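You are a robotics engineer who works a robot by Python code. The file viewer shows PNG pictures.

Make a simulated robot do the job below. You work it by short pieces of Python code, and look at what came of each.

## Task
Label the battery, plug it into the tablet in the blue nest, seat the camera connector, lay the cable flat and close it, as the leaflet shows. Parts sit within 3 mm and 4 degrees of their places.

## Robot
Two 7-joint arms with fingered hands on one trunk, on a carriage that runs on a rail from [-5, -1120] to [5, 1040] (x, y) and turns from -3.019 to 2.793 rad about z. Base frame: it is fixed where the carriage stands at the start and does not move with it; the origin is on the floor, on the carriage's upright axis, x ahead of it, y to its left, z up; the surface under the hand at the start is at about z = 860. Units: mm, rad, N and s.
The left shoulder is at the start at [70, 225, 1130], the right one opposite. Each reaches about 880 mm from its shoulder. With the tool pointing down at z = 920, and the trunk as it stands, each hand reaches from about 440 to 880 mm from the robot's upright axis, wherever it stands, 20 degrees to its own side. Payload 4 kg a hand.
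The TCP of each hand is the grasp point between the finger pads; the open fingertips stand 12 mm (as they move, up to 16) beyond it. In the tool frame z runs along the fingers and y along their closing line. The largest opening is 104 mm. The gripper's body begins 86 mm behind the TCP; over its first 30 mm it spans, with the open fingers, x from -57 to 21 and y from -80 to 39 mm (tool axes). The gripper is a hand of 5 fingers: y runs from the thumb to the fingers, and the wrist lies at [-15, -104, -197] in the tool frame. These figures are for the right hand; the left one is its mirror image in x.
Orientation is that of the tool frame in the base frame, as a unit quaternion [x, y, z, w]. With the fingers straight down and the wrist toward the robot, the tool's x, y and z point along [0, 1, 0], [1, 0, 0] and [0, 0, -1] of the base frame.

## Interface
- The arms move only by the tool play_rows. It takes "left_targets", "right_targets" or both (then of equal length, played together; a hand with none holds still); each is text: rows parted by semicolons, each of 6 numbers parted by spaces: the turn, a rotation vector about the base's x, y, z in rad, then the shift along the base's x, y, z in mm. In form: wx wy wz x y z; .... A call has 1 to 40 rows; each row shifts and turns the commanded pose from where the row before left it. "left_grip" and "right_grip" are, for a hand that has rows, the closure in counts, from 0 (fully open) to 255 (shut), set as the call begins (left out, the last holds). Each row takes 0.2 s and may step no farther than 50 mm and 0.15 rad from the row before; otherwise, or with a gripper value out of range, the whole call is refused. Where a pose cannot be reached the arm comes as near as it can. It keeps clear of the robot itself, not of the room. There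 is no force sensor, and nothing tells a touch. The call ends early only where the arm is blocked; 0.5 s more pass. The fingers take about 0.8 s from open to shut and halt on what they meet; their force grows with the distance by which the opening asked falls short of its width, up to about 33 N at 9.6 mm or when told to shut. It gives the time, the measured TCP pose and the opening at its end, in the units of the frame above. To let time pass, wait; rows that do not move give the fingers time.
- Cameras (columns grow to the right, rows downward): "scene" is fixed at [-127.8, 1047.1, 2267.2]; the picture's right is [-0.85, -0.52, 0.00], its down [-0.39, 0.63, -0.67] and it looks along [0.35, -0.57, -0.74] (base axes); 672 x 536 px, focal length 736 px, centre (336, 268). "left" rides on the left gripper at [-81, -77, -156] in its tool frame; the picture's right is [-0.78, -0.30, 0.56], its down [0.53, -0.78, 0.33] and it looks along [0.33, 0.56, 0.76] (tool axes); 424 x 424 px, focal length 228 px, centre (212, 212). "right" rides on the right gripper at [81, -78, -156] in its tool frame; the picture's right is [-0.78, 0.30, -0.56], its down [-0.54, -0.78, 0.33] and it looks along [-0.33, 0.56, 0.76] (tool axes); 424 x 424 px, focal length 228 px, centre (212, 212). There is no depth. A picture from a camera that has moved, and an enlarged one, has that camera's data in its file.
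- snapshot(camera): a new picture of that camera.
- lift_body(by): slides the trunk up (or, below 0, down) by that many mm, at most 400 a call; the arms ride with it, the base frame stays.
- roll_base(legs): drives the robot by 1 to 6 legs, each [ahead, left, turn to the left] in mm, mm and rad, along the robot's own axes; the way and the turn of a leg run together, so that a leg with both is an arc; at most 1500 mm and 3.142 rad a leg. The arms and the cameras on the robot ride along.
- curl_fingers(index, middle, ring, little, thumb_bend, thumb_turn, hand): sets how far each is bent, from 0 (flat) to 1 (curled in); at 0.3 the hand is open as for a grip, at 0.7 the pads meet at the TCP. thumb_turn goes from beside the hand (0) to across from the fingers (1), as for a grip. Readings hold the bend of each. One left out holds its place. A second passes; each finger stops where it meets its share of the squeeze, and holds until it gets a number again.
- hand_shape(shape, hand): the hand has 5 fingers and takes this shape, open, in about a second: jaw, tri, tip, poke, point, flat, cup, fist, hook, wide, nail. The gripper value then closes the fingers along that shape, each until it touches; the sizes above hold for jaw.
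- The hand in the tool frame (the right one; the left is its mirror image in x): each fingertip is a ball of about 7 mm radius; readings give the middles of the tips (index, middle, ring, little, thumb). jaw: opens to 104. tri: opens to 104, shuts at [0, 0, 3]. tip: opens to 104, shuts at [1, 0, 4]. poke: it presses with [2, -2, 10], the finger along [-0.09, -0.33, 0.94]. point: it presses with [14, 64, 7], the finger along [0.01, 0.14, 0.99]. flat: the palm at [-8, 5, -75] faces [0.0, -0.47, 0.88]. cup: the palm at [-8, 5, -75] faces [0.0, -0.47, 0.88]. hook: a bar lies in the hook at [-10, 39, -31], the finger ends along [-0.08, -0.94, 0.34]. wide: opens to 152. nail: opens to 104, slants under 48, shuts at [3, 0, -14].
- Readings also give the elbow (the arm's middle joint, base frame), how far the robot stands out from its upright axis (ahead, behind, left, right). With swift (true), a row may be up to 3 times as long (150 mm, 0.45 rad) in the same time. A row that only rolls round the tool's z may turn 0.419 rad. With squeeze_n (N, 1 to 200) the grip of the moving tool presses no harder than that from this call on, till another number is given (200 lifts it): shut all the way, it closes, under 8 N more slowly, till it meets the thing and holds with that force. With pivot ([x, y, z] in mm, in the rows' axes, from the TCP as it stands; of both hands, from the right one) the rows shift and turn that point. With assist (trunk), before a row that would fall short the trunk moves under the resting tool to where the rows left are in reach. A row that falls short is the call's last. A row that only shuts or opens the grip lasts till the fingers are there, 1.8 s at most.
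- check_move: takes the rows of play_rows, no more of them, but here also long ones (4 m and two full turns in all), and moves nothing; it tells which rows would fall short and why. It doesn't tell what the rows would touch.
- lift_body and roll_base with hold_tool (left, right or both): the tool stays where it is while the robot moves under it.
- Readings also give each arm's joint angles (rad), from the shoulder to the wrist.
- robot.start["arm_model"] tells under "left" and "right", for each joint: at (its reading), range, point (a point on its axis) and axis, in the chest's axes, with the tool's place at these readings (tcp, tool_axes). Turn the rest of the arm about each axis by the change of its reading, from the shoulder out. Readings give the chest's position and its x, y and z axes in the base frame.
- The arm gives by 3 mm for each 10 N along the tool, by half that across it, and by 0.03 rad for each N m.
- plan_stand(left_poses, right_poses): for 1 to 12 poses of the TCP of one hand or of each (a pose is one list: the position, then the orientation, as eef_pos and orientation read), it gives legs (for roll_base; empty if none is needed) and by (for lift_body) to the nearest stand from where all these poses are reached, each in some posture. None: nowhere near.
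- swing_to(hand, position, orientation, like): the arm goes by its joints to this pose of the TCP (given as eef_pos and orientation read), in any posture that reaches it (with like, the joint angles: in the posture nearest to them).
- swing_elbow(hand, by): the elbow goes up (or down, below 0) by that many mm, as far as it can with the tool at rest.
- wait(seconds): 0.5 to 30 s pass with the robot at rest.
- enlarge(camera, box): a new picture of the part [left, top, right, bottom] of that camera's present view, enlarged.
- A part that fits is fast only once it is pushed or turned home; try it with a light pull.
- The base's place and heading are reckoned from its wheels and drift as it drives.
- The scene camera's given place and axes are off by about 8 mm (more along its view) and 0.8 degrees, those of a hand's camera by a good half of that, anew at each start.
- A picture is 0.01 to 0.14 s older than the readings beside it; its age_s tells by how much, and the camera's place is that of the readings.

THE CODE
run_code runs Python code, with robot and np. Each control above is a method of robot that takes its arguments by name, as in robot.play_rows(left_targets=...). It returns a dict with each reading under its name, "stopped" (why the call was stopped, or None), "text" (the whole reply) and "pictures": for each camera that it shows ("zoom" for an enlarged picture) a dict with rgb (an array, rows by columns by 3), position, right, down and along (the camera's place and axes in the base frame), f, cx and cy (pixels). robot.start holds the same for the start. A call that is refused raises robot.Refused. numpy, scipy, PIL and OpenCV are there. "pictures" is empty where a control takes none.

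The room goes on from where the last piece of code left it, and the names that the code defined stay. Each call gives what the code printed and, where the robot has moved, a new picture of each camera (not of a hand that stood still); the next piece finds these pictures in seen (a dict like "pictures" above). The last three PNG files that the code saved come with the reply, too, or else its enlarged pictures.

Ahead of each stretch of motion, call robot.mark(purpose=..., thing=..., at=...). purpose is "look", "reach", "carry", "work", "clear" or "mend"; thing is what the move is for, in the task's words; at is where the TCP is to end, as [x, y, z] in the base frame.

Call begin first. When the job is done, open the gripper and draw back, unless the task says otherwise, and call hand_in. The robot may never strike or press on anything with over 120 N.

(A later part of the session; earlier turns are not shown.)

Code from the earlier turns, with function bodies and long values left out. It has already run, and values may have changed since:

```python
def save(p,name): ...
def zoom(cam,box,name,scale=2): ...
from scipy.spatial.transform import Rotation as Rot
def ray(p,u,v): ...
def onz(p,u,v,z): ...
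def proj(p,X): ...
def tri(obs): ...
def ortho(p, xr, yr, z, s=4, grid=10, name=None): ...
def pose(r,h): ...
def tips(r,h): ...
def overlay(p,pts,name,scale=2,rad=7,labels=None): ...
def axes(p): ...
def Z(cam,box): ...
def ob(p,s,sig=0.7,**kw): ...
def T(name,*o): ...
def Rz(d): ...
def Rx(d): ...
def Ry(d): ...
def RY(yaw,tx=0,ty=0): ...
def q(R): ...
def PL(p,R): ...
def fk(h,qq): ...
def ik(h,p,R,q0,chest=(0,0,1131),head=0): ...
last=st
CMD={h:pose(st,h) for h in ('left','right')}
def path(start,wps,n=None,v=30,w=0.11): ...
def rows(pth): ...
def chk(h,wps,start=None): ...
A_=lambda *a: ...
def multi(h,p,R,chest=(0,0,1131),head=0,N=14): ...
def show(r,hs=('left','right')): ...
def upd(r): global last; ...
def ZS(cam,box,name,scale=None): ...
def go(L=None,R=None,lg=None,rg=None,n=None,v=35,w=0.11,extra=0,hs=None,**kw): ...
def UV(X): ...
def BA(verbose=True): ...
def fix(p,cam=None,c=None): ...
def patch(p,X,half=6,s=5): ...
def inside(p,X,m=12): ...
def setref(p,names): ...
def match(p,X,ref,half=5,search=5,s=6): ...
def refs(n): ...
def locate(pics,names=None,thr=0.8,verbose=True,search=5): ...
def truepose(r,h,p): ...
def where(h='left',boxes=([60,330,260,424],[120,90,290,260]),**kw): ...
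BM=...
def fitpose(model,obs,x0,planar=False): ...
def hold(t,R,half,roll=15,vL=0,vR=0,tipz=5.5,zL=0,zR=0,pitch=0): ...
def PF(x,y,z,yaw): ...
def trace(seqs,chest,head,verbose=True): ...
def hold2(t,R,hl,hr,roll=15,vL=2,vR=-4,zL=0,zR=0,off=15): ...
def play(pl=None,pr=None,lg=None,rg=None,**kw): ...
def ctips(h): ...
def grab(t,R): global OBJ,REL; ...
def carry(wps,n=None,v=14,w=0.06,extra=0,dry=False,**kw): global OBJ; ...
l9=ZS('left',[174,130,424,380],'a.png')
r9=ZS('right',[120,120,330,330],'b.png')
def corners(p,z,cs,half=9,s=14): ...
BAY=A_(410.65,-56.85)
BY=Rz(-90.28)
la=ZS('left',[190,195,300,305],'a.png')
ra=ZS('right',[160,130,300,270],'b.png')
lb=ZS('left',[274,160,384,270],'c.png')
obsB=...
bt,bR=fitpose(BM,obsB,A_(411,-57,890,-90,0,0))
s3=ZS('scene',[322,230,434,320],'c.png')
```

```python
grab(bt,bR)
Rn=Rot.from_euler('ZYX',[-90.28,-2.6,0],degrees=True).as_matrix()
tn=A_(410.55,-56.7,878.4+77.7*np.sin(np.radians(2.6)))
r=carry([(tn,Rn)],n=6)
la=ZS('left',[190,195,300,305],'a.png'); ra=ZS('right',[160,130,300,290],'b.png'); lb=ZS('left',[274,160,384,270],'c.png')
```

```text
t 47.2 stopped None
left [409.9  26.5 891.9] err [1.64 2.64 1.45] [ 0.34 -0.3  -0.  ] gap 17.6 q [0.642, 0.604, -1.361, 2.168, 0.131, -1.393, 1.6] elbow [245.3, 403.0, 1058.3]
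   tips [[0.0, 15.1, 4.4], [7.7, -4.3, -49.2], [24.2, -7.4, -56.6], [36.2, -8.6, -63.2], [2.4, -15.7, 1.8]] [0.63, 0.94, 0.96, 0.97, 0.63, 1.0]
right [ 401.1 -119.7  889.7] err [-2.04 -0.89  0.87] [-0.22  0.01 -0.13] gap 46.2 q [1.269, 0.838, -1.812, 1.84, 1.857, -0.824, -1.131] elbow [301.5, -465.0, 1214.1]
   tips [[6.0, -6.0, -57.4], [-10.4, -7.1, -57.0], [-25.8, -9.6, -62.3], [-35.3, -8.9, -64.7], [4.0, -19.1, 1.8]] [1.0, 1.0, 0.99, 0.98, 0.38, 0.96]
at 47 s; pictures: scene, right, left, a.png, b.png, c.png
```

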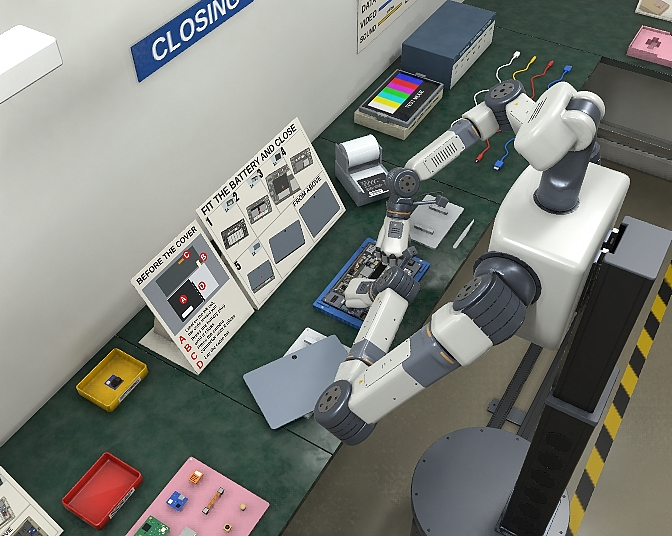

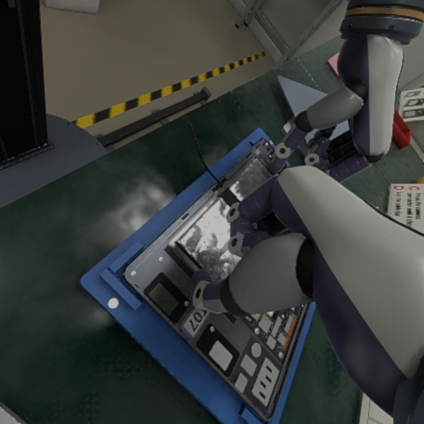

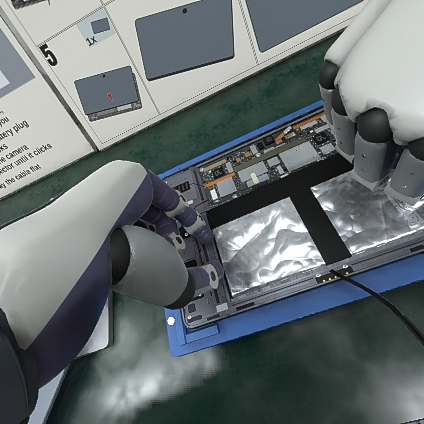

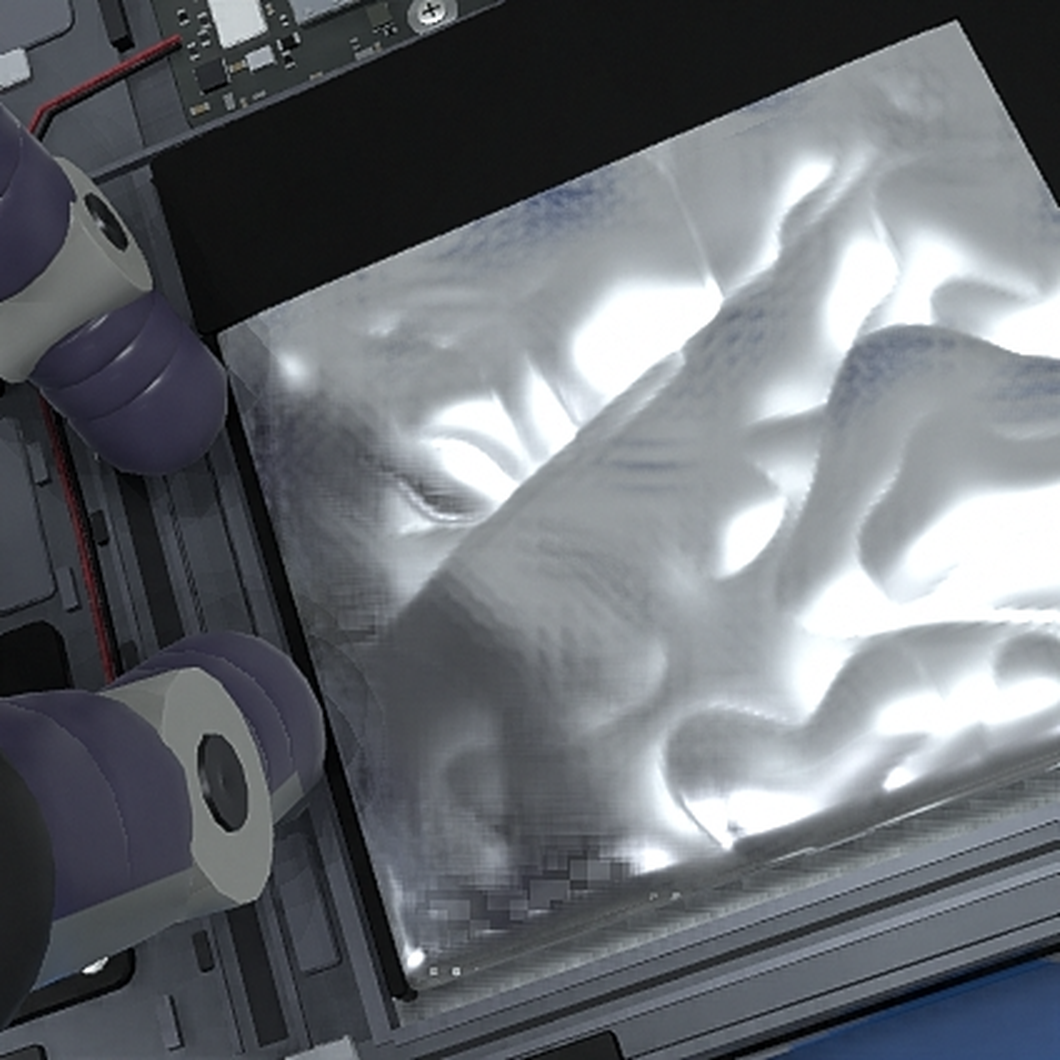

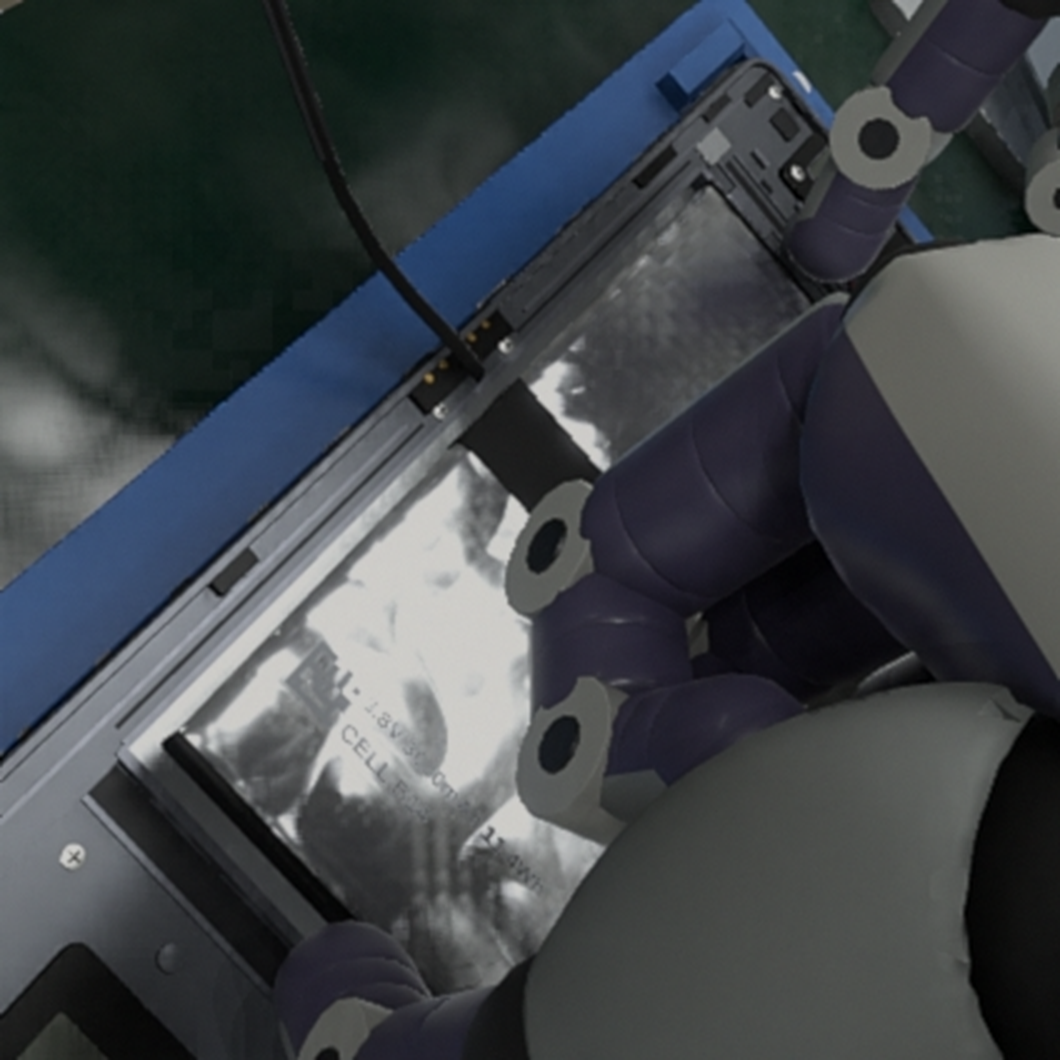

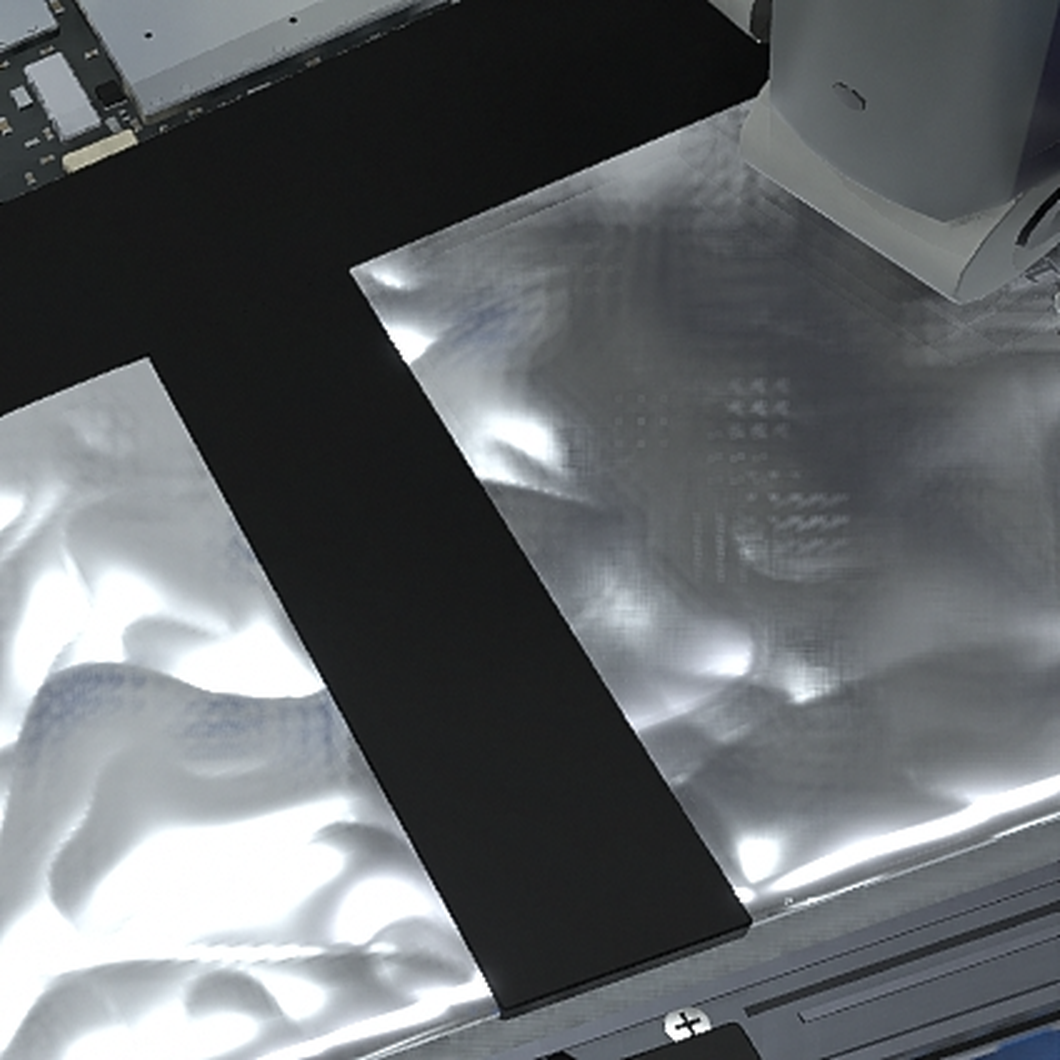

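```python
pa=Z('left',[160,250,300,370]);pb=Z('left',[190,130,350,260]);locate([pa,pb,lb,la]); locate([ra,Z('right',[70,230,280,424])])
obsB=[(la,2.5,dict(batA=(152,161),c1in=(957,20),c1far=(216,337))),(lb,2.5,dict(c1in=(148,356),c2in=(349,270),c1near=(499,1005),c2near=(749,917))),(ra,2.5,dict(c1near=(523,378),c2near=(463,444),batC=(712,181),batD=(177,732)))]
bt,bR=fitpose(BM,obsB,A_(411,-57,890,-90,0,0))
print({n:(bt+bR@BM[n]).round(1).tolist() for n in ('batA','batB','batC','batD')})
T('c1near',(lb,2.5,499,1005),(ra,2.5,523,378));T('c2near',(lb,2.5,749,917),(ra,2.5,463,444));T('C',(la,2.5,408,975),(ra,2.5,710,185))
for h,p,ii in (('left',la,[0,4]),('right',ra,[4])):
    t,R=truepose(last,h,p); X=(t+np.array(last[h+'_fingertips'])@R.T)[ii]; print(h,t-CMD[h][0],X,(X-bt)@bR)
a1=ZS('left',[205,270,275,340],'a.png'); a2=ZS('right',[235,130,305,200],'b.png'); a3=ZS('left',[180,180,250,250],'c.png')
```

```text
5 pts [('ndotNL', 0.2), ('scrJ', 0.3), ('scrG', 1.9), ('scrFL', 0.3), ('scrM', 0.5)] [0.03 0.   0.07] [-0.33  1.12 -0.12]
12 pts [('ndotNL', 0.7), ('scrB', 0.4), ('scrJ', 0.3), ('scrN', 0.6), ('scrI', 2.8), ('ndotNR', 0.9), ('scrA', 1.4), ('scrB', 0.4), ('scrC', 2.7), ('scrD', 0.7), ('scrE', 1.0), ('disc', 0.6)] [-0.05 -0.02  0.08] [-0.83 -1.27  1.1 ]
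pose [410.94 -56.8  883.97 -90.5   -2.59   0.6 ] rms px 1.09
{'batA': [451.7, 20.5, 880.9], 'batB': [450.4, -134.8, 887.9], 'batC': [371.6, 20.9, 880.1], 'batD': [370.1, -134.1, 887.1]}
c1near [371.52 -51.33 883.18] [0.13 0.13]
c2near [371.62 -69.26 883.46] [0.29 0.29]
C [372.61  19.54 880.02] [0.13 0.13]
left [0.84 3.35 1.19] [[424.21  26.81 887.27]
 [393.31  28.26 889.39]] [[-83.49  12.61   6.94]
 [-84.57 -18.27   9.44]]
right [-3.33 -0.09 -0.1 ] [[ 401.8  -138.33  887.23]] [[81.67 -8.44 -0.34]]
at 47 s; pictures: a.png, b.png, c.png
```

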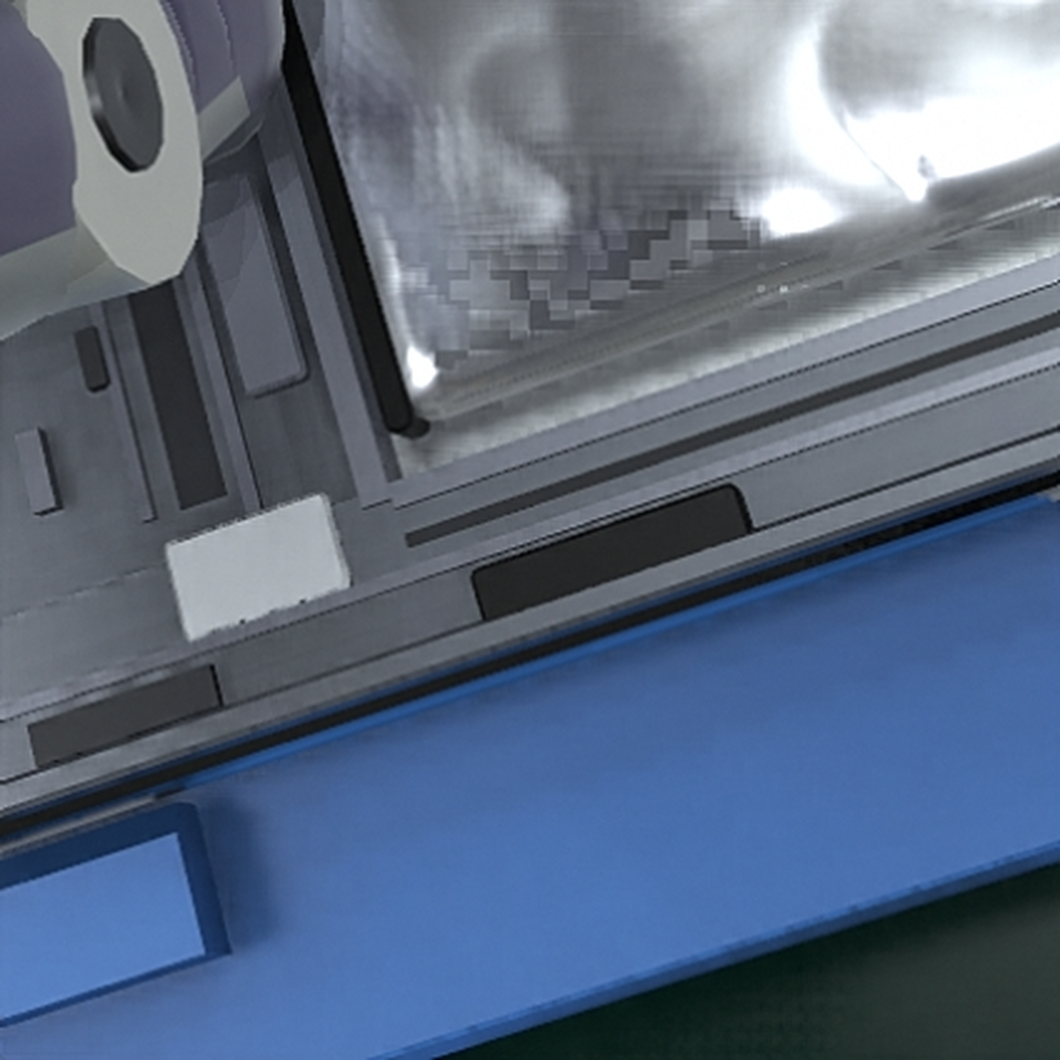

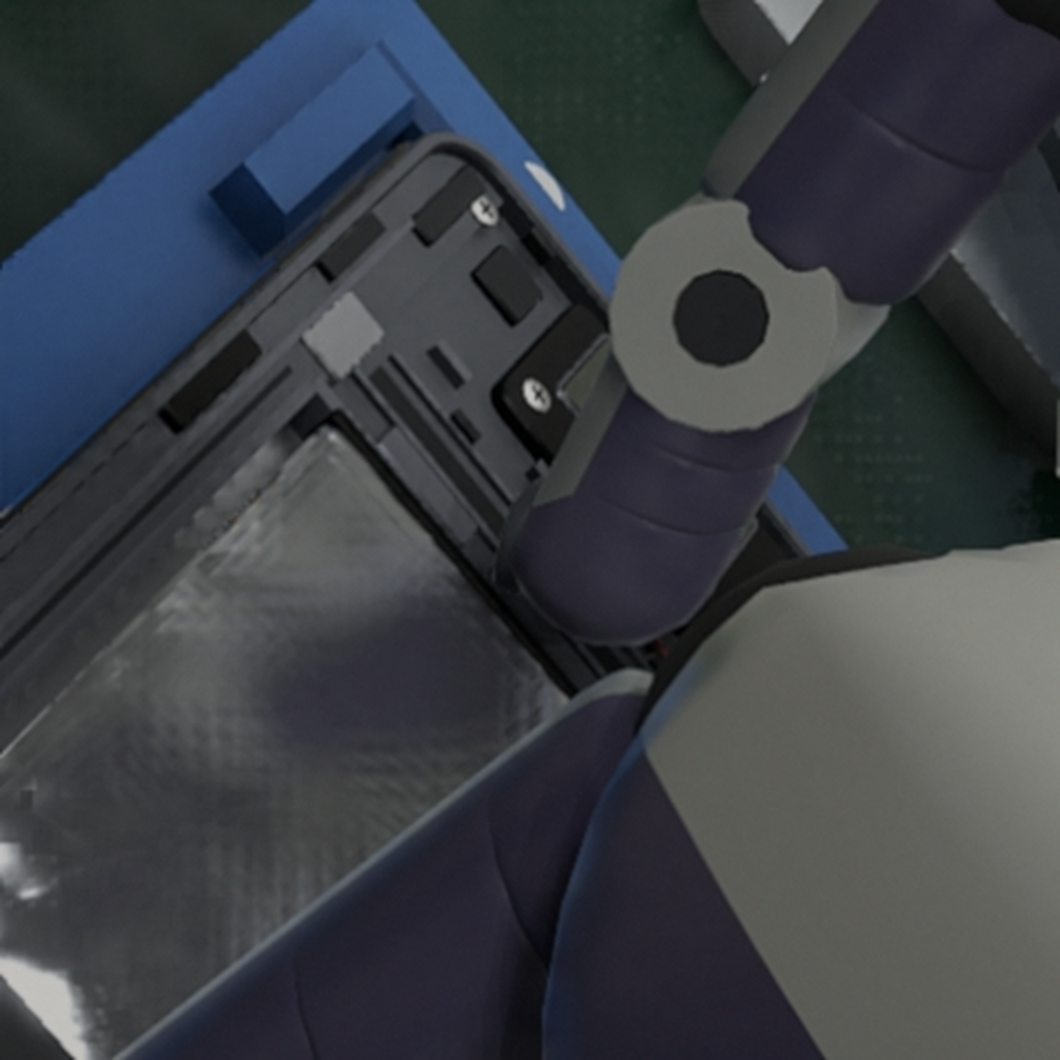

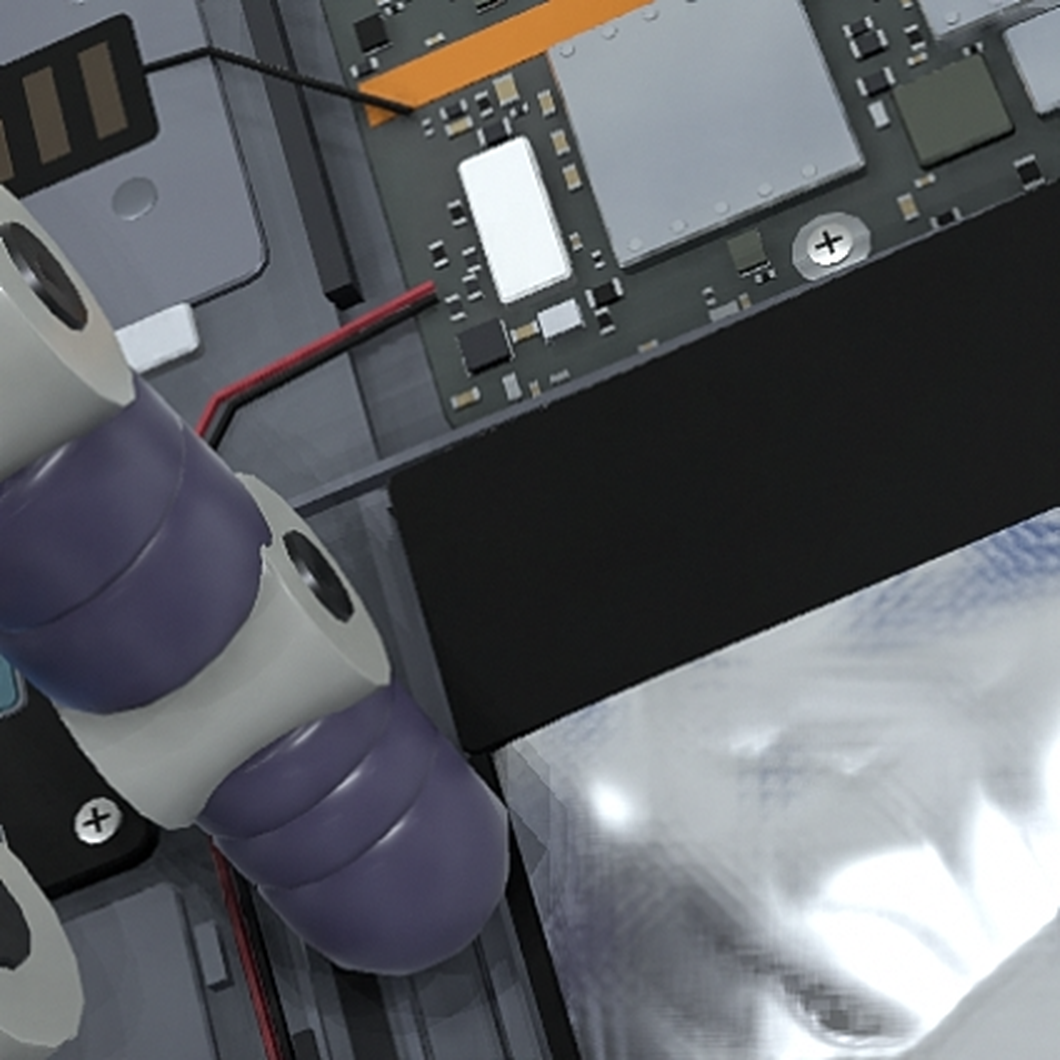

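```python
r=play(path(CMD['left'],[(CMD['left'][0]+[-1.2,-0.3,0],CMD['left'][1])],2),path(CMD['right'],[(CMD['right'][0]+[-0.2,-0.3,0],CMD['right'][1])],2))
la=ZS('left',[190,195,300,305],'a.png'); ra=ZS('right',[160,130,300,290],'b.png'); lb=ZS('left',[274,160,384,270],'c.png')
pa=Z('left',[160,250,300,370]);pb=Z('left',[190,130,350,260]);locate([pa,pb,lb,la]); locate([ra,Z('right',[70,230,280,424])])
for h,p,ii in (('left',la,[0,4]),('right',ra,[4])):
    t,R=truepose(last,h,p); X=(t+np.array(last[h+'_fingertips'])@R.T)[ii]; print(h,t-CMD[h][0],X)
```

```text
t 47.9 stopped None
left [408.7  26.  891.2] err [1.64 2.44 0.75] [ 0.42 -0.38  0.01] gap 17.6 q [0.639, 0.604, -1.363, 2.171, 0.126, -1.395, 1.602] elbow [245.3, 403.0, 1058.3]
   tips [[0.2, 16.7, 3.9], [7.7, -4.3, -49.2], [24.2, -7.4, -56.6], [36.2, -8.6, -63.2], [2.4, -15.7, 1.8]] [0.62, 0.94, 0.96, 0.97, 0.63, 1.0]
right [ 401.2 -119.6  889.7] err [-1.74 -0.49  0.87] [-0.22  0.01 -0.13] gap 46.3 q [1.269, 0.838, -1.812, 1.84, 1.859, -0.826, -1.131] elbow [301.5, -465.0, 1214.1]
   tips [[6.0, -6.0, -57.4], [-10.4, -7.1, -57.0], [-25.8, -9.6, -62.3], [-35.3, -8.9, -64.7], [4.0, -19.1, 1.8]] [1.0, 1.0, 0.99, 0.98, 0.38, 0.96]
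6 pts [('ndotNL', 0.3), ('scrJ', 1.4), ('scrG', 4.0), ('scrFL', 0.8), ('scrM', 1.2), ('scrI', 1.5)] [-0.69  0.06 -0.09] [ 0.26 -2.51  0.35]
13 pts [('ndotNL', 1.2), ('scrB', 0.6), ('scrJ', 0.3), ('scrN', 0.6), ('scrH', 1.2), ('scrI', 3.1), ('ndotNR', 0.5), ('scrA', 1.5), ('scrB', 0.9), ('scrC', 2.6), ('scrD', 0.3), ('scrE', 1.1), ('disc', 0.7)] [-0.01 -0.04  0.13] [-0.7  -0.96  1.04]
left [1.71 1.86 0.77] [[425.42  25.54 887.11]
 [392.96  26.37 889.14]]
right [-2.88  0.22 -0.11] [[ 402.04 -138.33  887.22]]
at 48 s; pictures: scene, a.png, b.png, c.png
```

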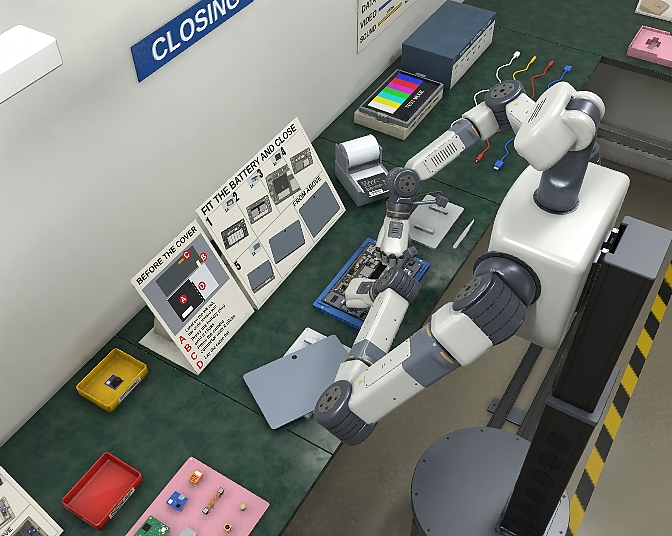

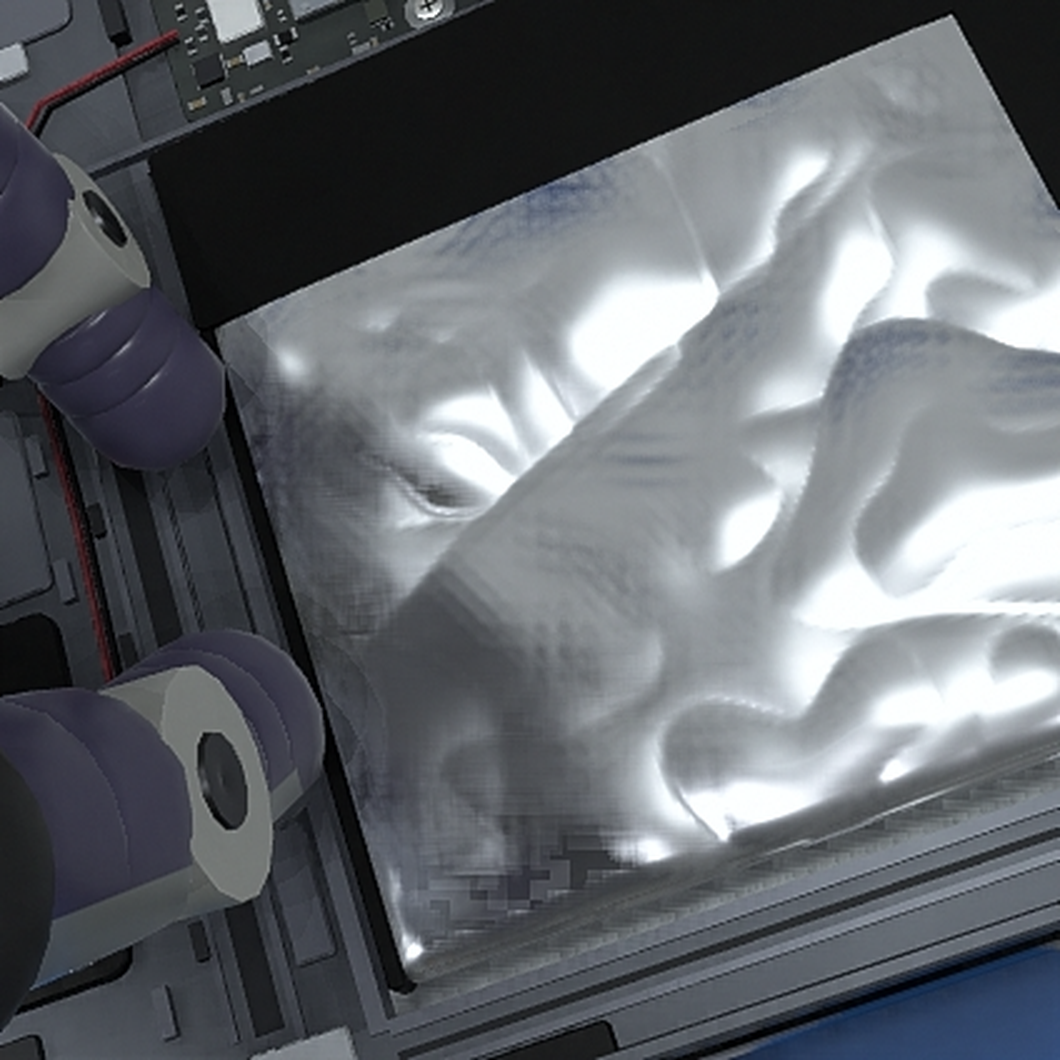

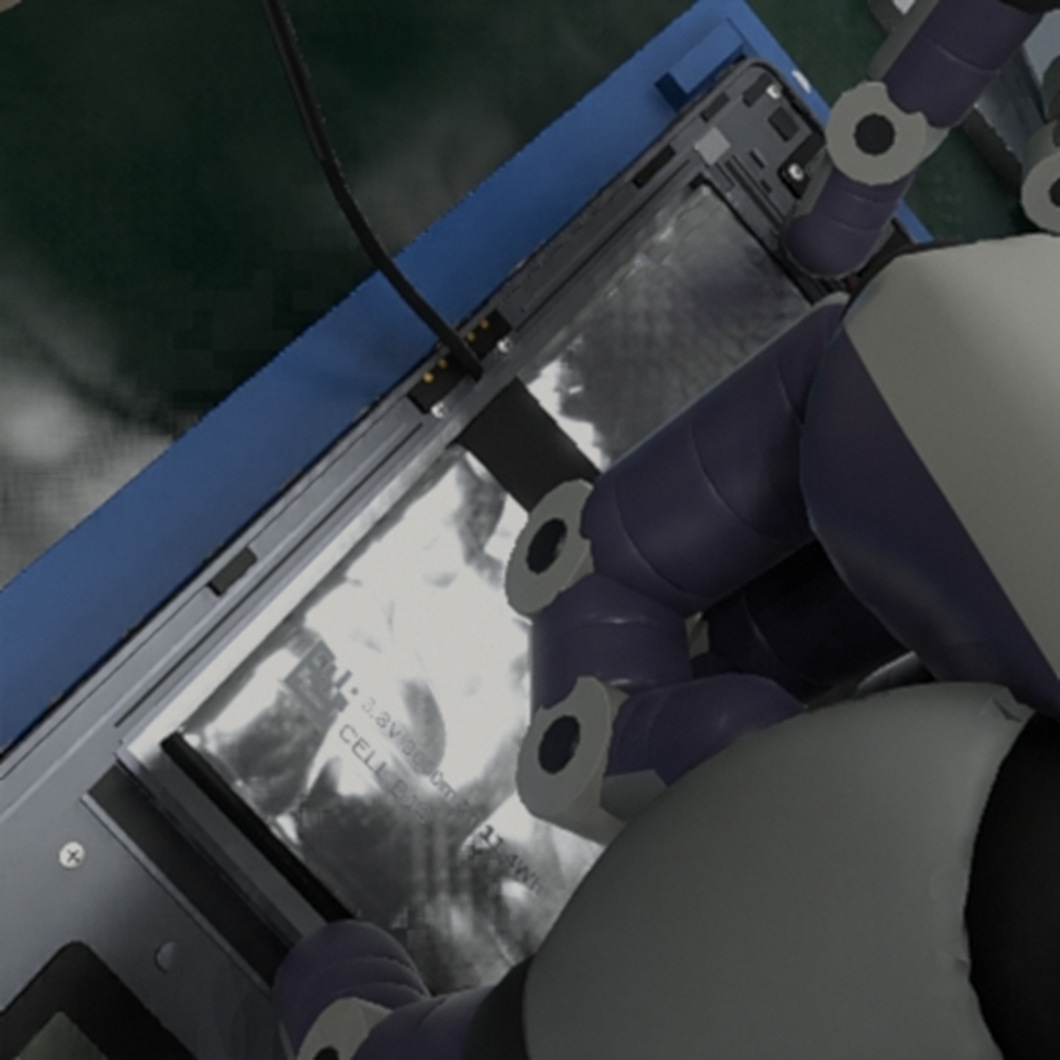

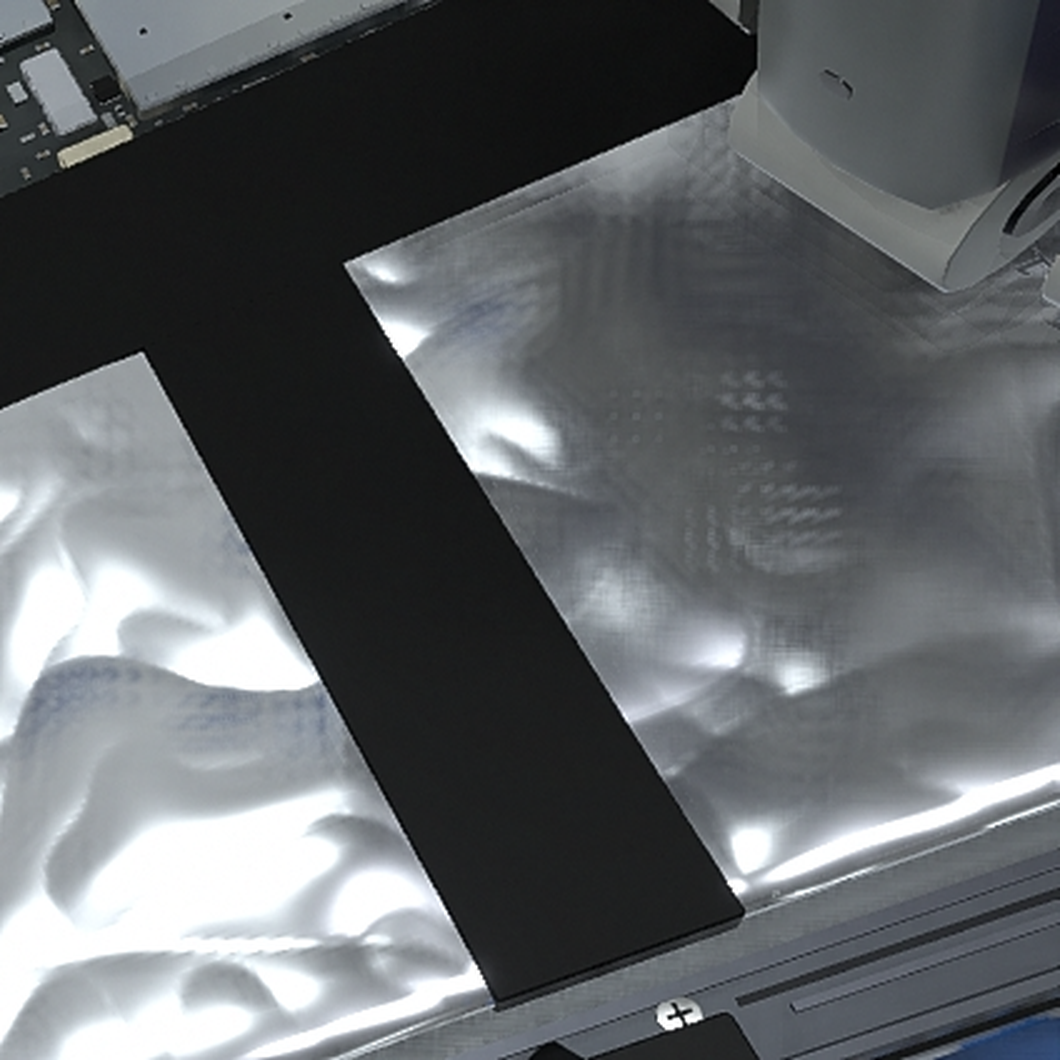

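```python
l0,r0=CMD['left'],CMD['right']
up=lambda c,d:(c[0]+A_(*d),c[1])
pl=[l0,up(l0,(0,0,2.5)),up(l0,(0,0,2.8)),up(l0,(0,0,2)),up(l0,(0,0,1)),up(l0,(0,0,0.3))]
pr=[r0,up(r0,(0,0,1.5)),up(r0,(0,0,1.5)),up(r0,(0,0,1.2)),up(r0,(0,0,.8)),up(r0,(0,0,.5))]
r=play(pl,pr)
la=ZS('left',[190,195,300,305],'a.png'); ra=ZS('right',[160,130,300,290],'b.png'); a1=ZS('left',[205,270,275,340],'c.png')
pa=Z('left',[160,250,300,370]);pb=Z('left',[190,130,350,260]);locate([pa,pb,la]); locate([ra,Z('right',[70,230,280,424])])
for h,p,ii in (('left',la,[0,4]),('right',ra,[4])):
    t,R=truepose(last,h,p); X=(t+np.array(last[h+'_fingertips'])@R.T)[ii]; print(h,t-CMD[h][0],X)
```

```text
t 49.1 stopped None
left [408.8  25.8 890.1] err [ 1.74  2.24 -0.65] [ 0.33 -0.14 -0.02] gap 17.5 q [0.649, 0.607, -1.374, 2.173, 0.131, -1.393, 1.613] elbow [248.4, 402.1, 1061.1]
   tips [[0.2, 16.7, 3.9], [7.7, -4.3, -49.2], [24.2, -7.4, -56.6], [36.2, -8.6, -63.2], [2.4, -15.7, 1.8]] [0.62, 0.94, 0.96, 0.97, 0.63, 1.0]
right [ 401.4 -119.2  889.9] err [-1.54 -0.09  0.57] [ 0.    0.05 -0.25] gap 46.7 q [1.267, 0.836, -1.808, 1.838, 1.861, -0.826, -1.133] elbow [299.3, -465.4, 1211.9]
   tips [[6.0, -6.0, -57.4], [-10.4, -7.1, -57.0], [-25.8, -9.6, -62.3], [-35.3, -8.9, -64.7], [5.1, -22.8, 2.1]] [1.0, 1.0, 0.99, 0.98, 0.38, 0.95]
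5 pts [('ndotNL', 0.3), ('scrJ', 0.7), ('scrG', 1.7), ('scrFL', 0.3), ('scrM', 0.5)] [0.07 0.01 0.2 ] [-0.81  0.33  0.88]
12 pts [('ndotNL', 0.3), ('scrB', 0.4), ('scrJ', 0.7), ('scrN', 1.2), ('scrH', 2.4), ('ndotNR', 0.9), ('scrA', 1.1), ('scrB', 0.2), ('scrC', 1.8), ('scrD', 0.7), ('scrE', 0.9), ('disc', 0.5)] [-0.04  0.08  0.02] [-1.28 -1.13  1.28]
left [ 2.39  3.22 -1.16] [[426.13  26.74 885.6 ]
 [393.66  27.87 887.39]]
right [-2.79  0.74 -0.63] [[ 402.17 -141.67  886.85]]
at 49 s; pictures: scene, a.png, b.png, c.png
```

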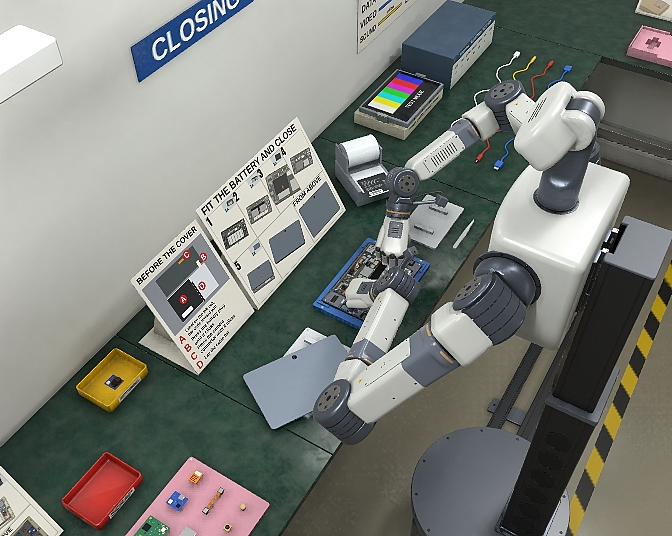

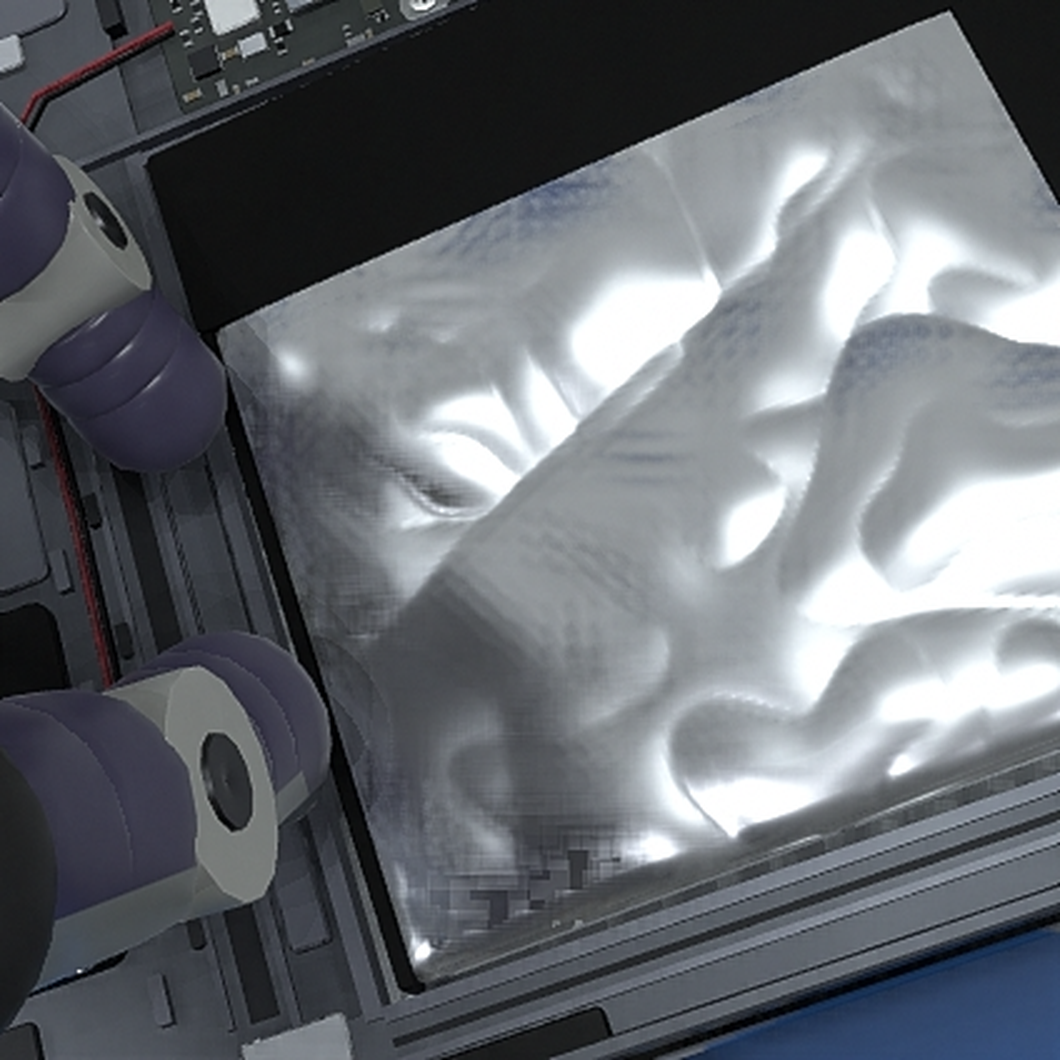

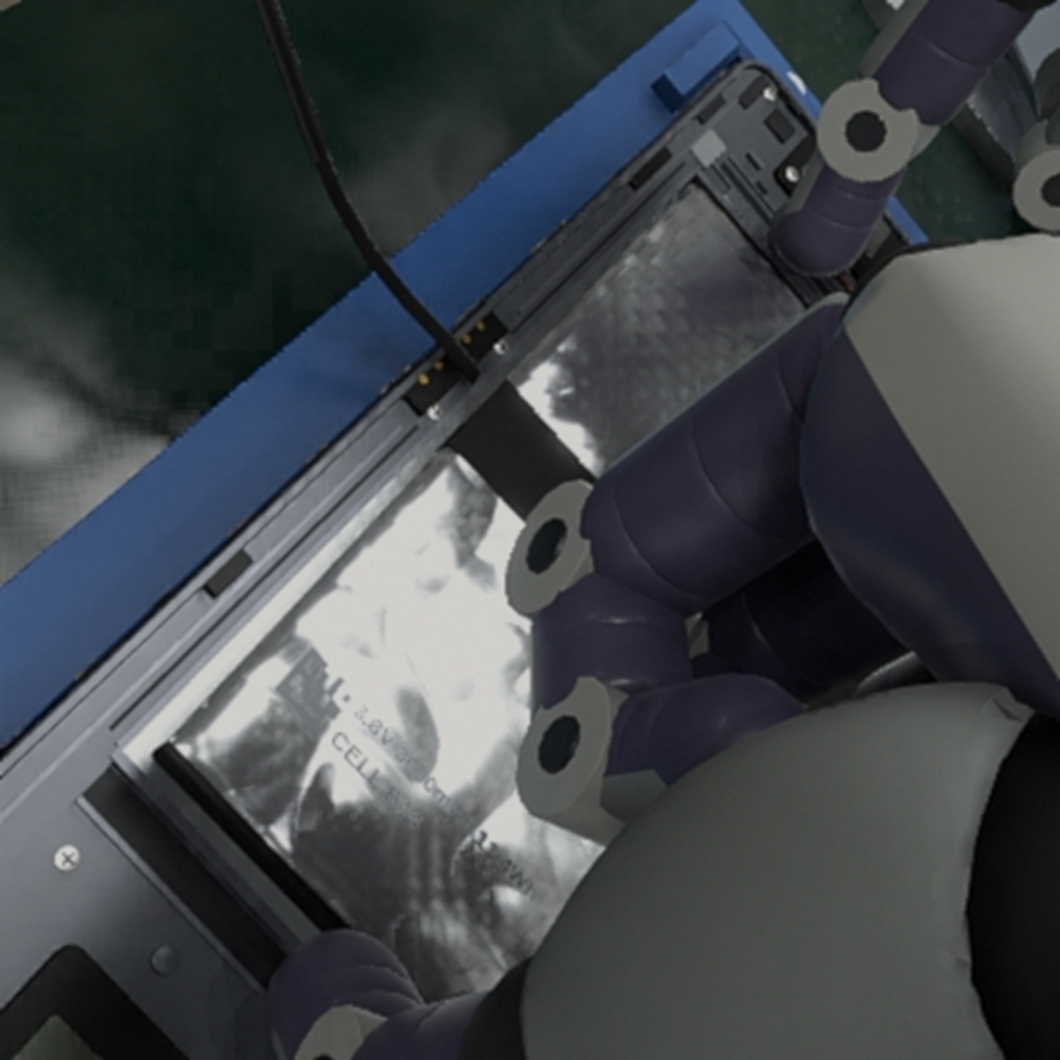

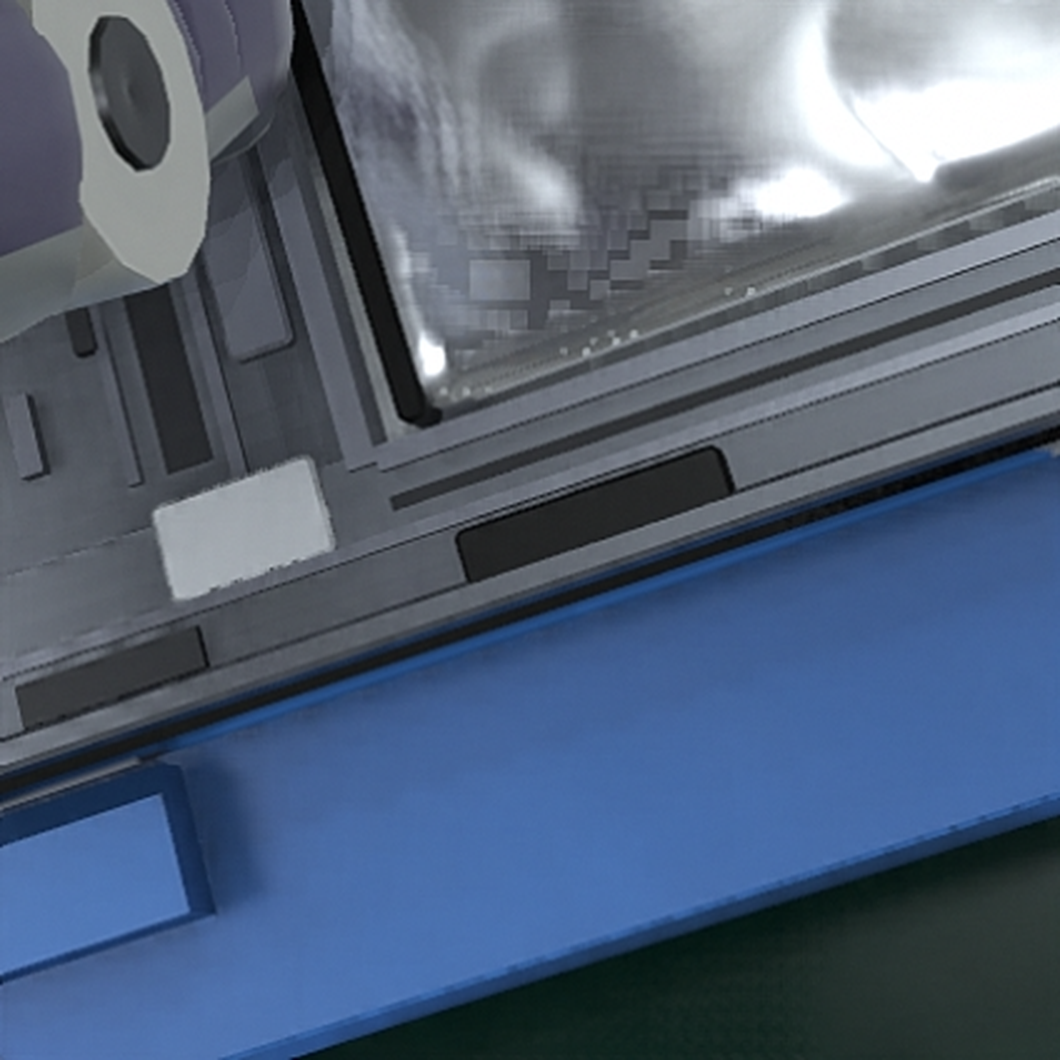

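```python
robot.mark(purpose='clear',thing='battery',at=(CMD['left'][0]+[0,12,10]).tolist())
l0=CMD['left']
r=play([l0]+[up(l0,d) for d in ((0,1.5,-0.3),(0,3.2,-0.3),(0,5,0),(0,7.5,1.5),(0,10,5),(0,12,10))],None); show(r,['right'])
la=ZS('left',[190,170,350,330],'a.png'); ra=ZS('right',[160,130,300,290],'b.png')
```

```text
t 50.8 stopped None
left [404.7  35.9 901.4] err [-2.36  0.34  0.65] [ 0.01 -0.01 -0.21] gap 20.9 q [0.653, 0.644, -1.356, 2.213, 0.154, -1.393, 1.602] elbow [245.7, 412.9, 1063.0]
   tips [[-0.6, 16.3, 4.1], [7.7, -4.6, -46.9], [25.0, -6.9, -56.6], [36.0, -7.6, -62.3], [0.1, -17.6, 2.7]] [0.62, 0.93, 0.95, 0.96, 0.62, 1.0]
t 50.8 stopped None
right [ 403.7 -119.4  889.8] err [ 0.76 -0.29  0.47] [ 0.13 -0.05 -0.25] gap 44.9 q [1.265, 0.834, -1.808, 1.838, 1.861, -0.822, -1.134] elbow [301.2, -464.1, 1212.6]
   tips [[6.0, -6.0, -57.4], [-10.4, -7.1, -57.0], [-25.8, -9.6, -62.3], [-35.3, -8.9, -64.7], [4.2, -17.2, -0.1]] [1.0, 1.0, 0.99, 0.98, 0.39, 0.96]
at 51 s; pictures: scene, left, a.png, b.png
```

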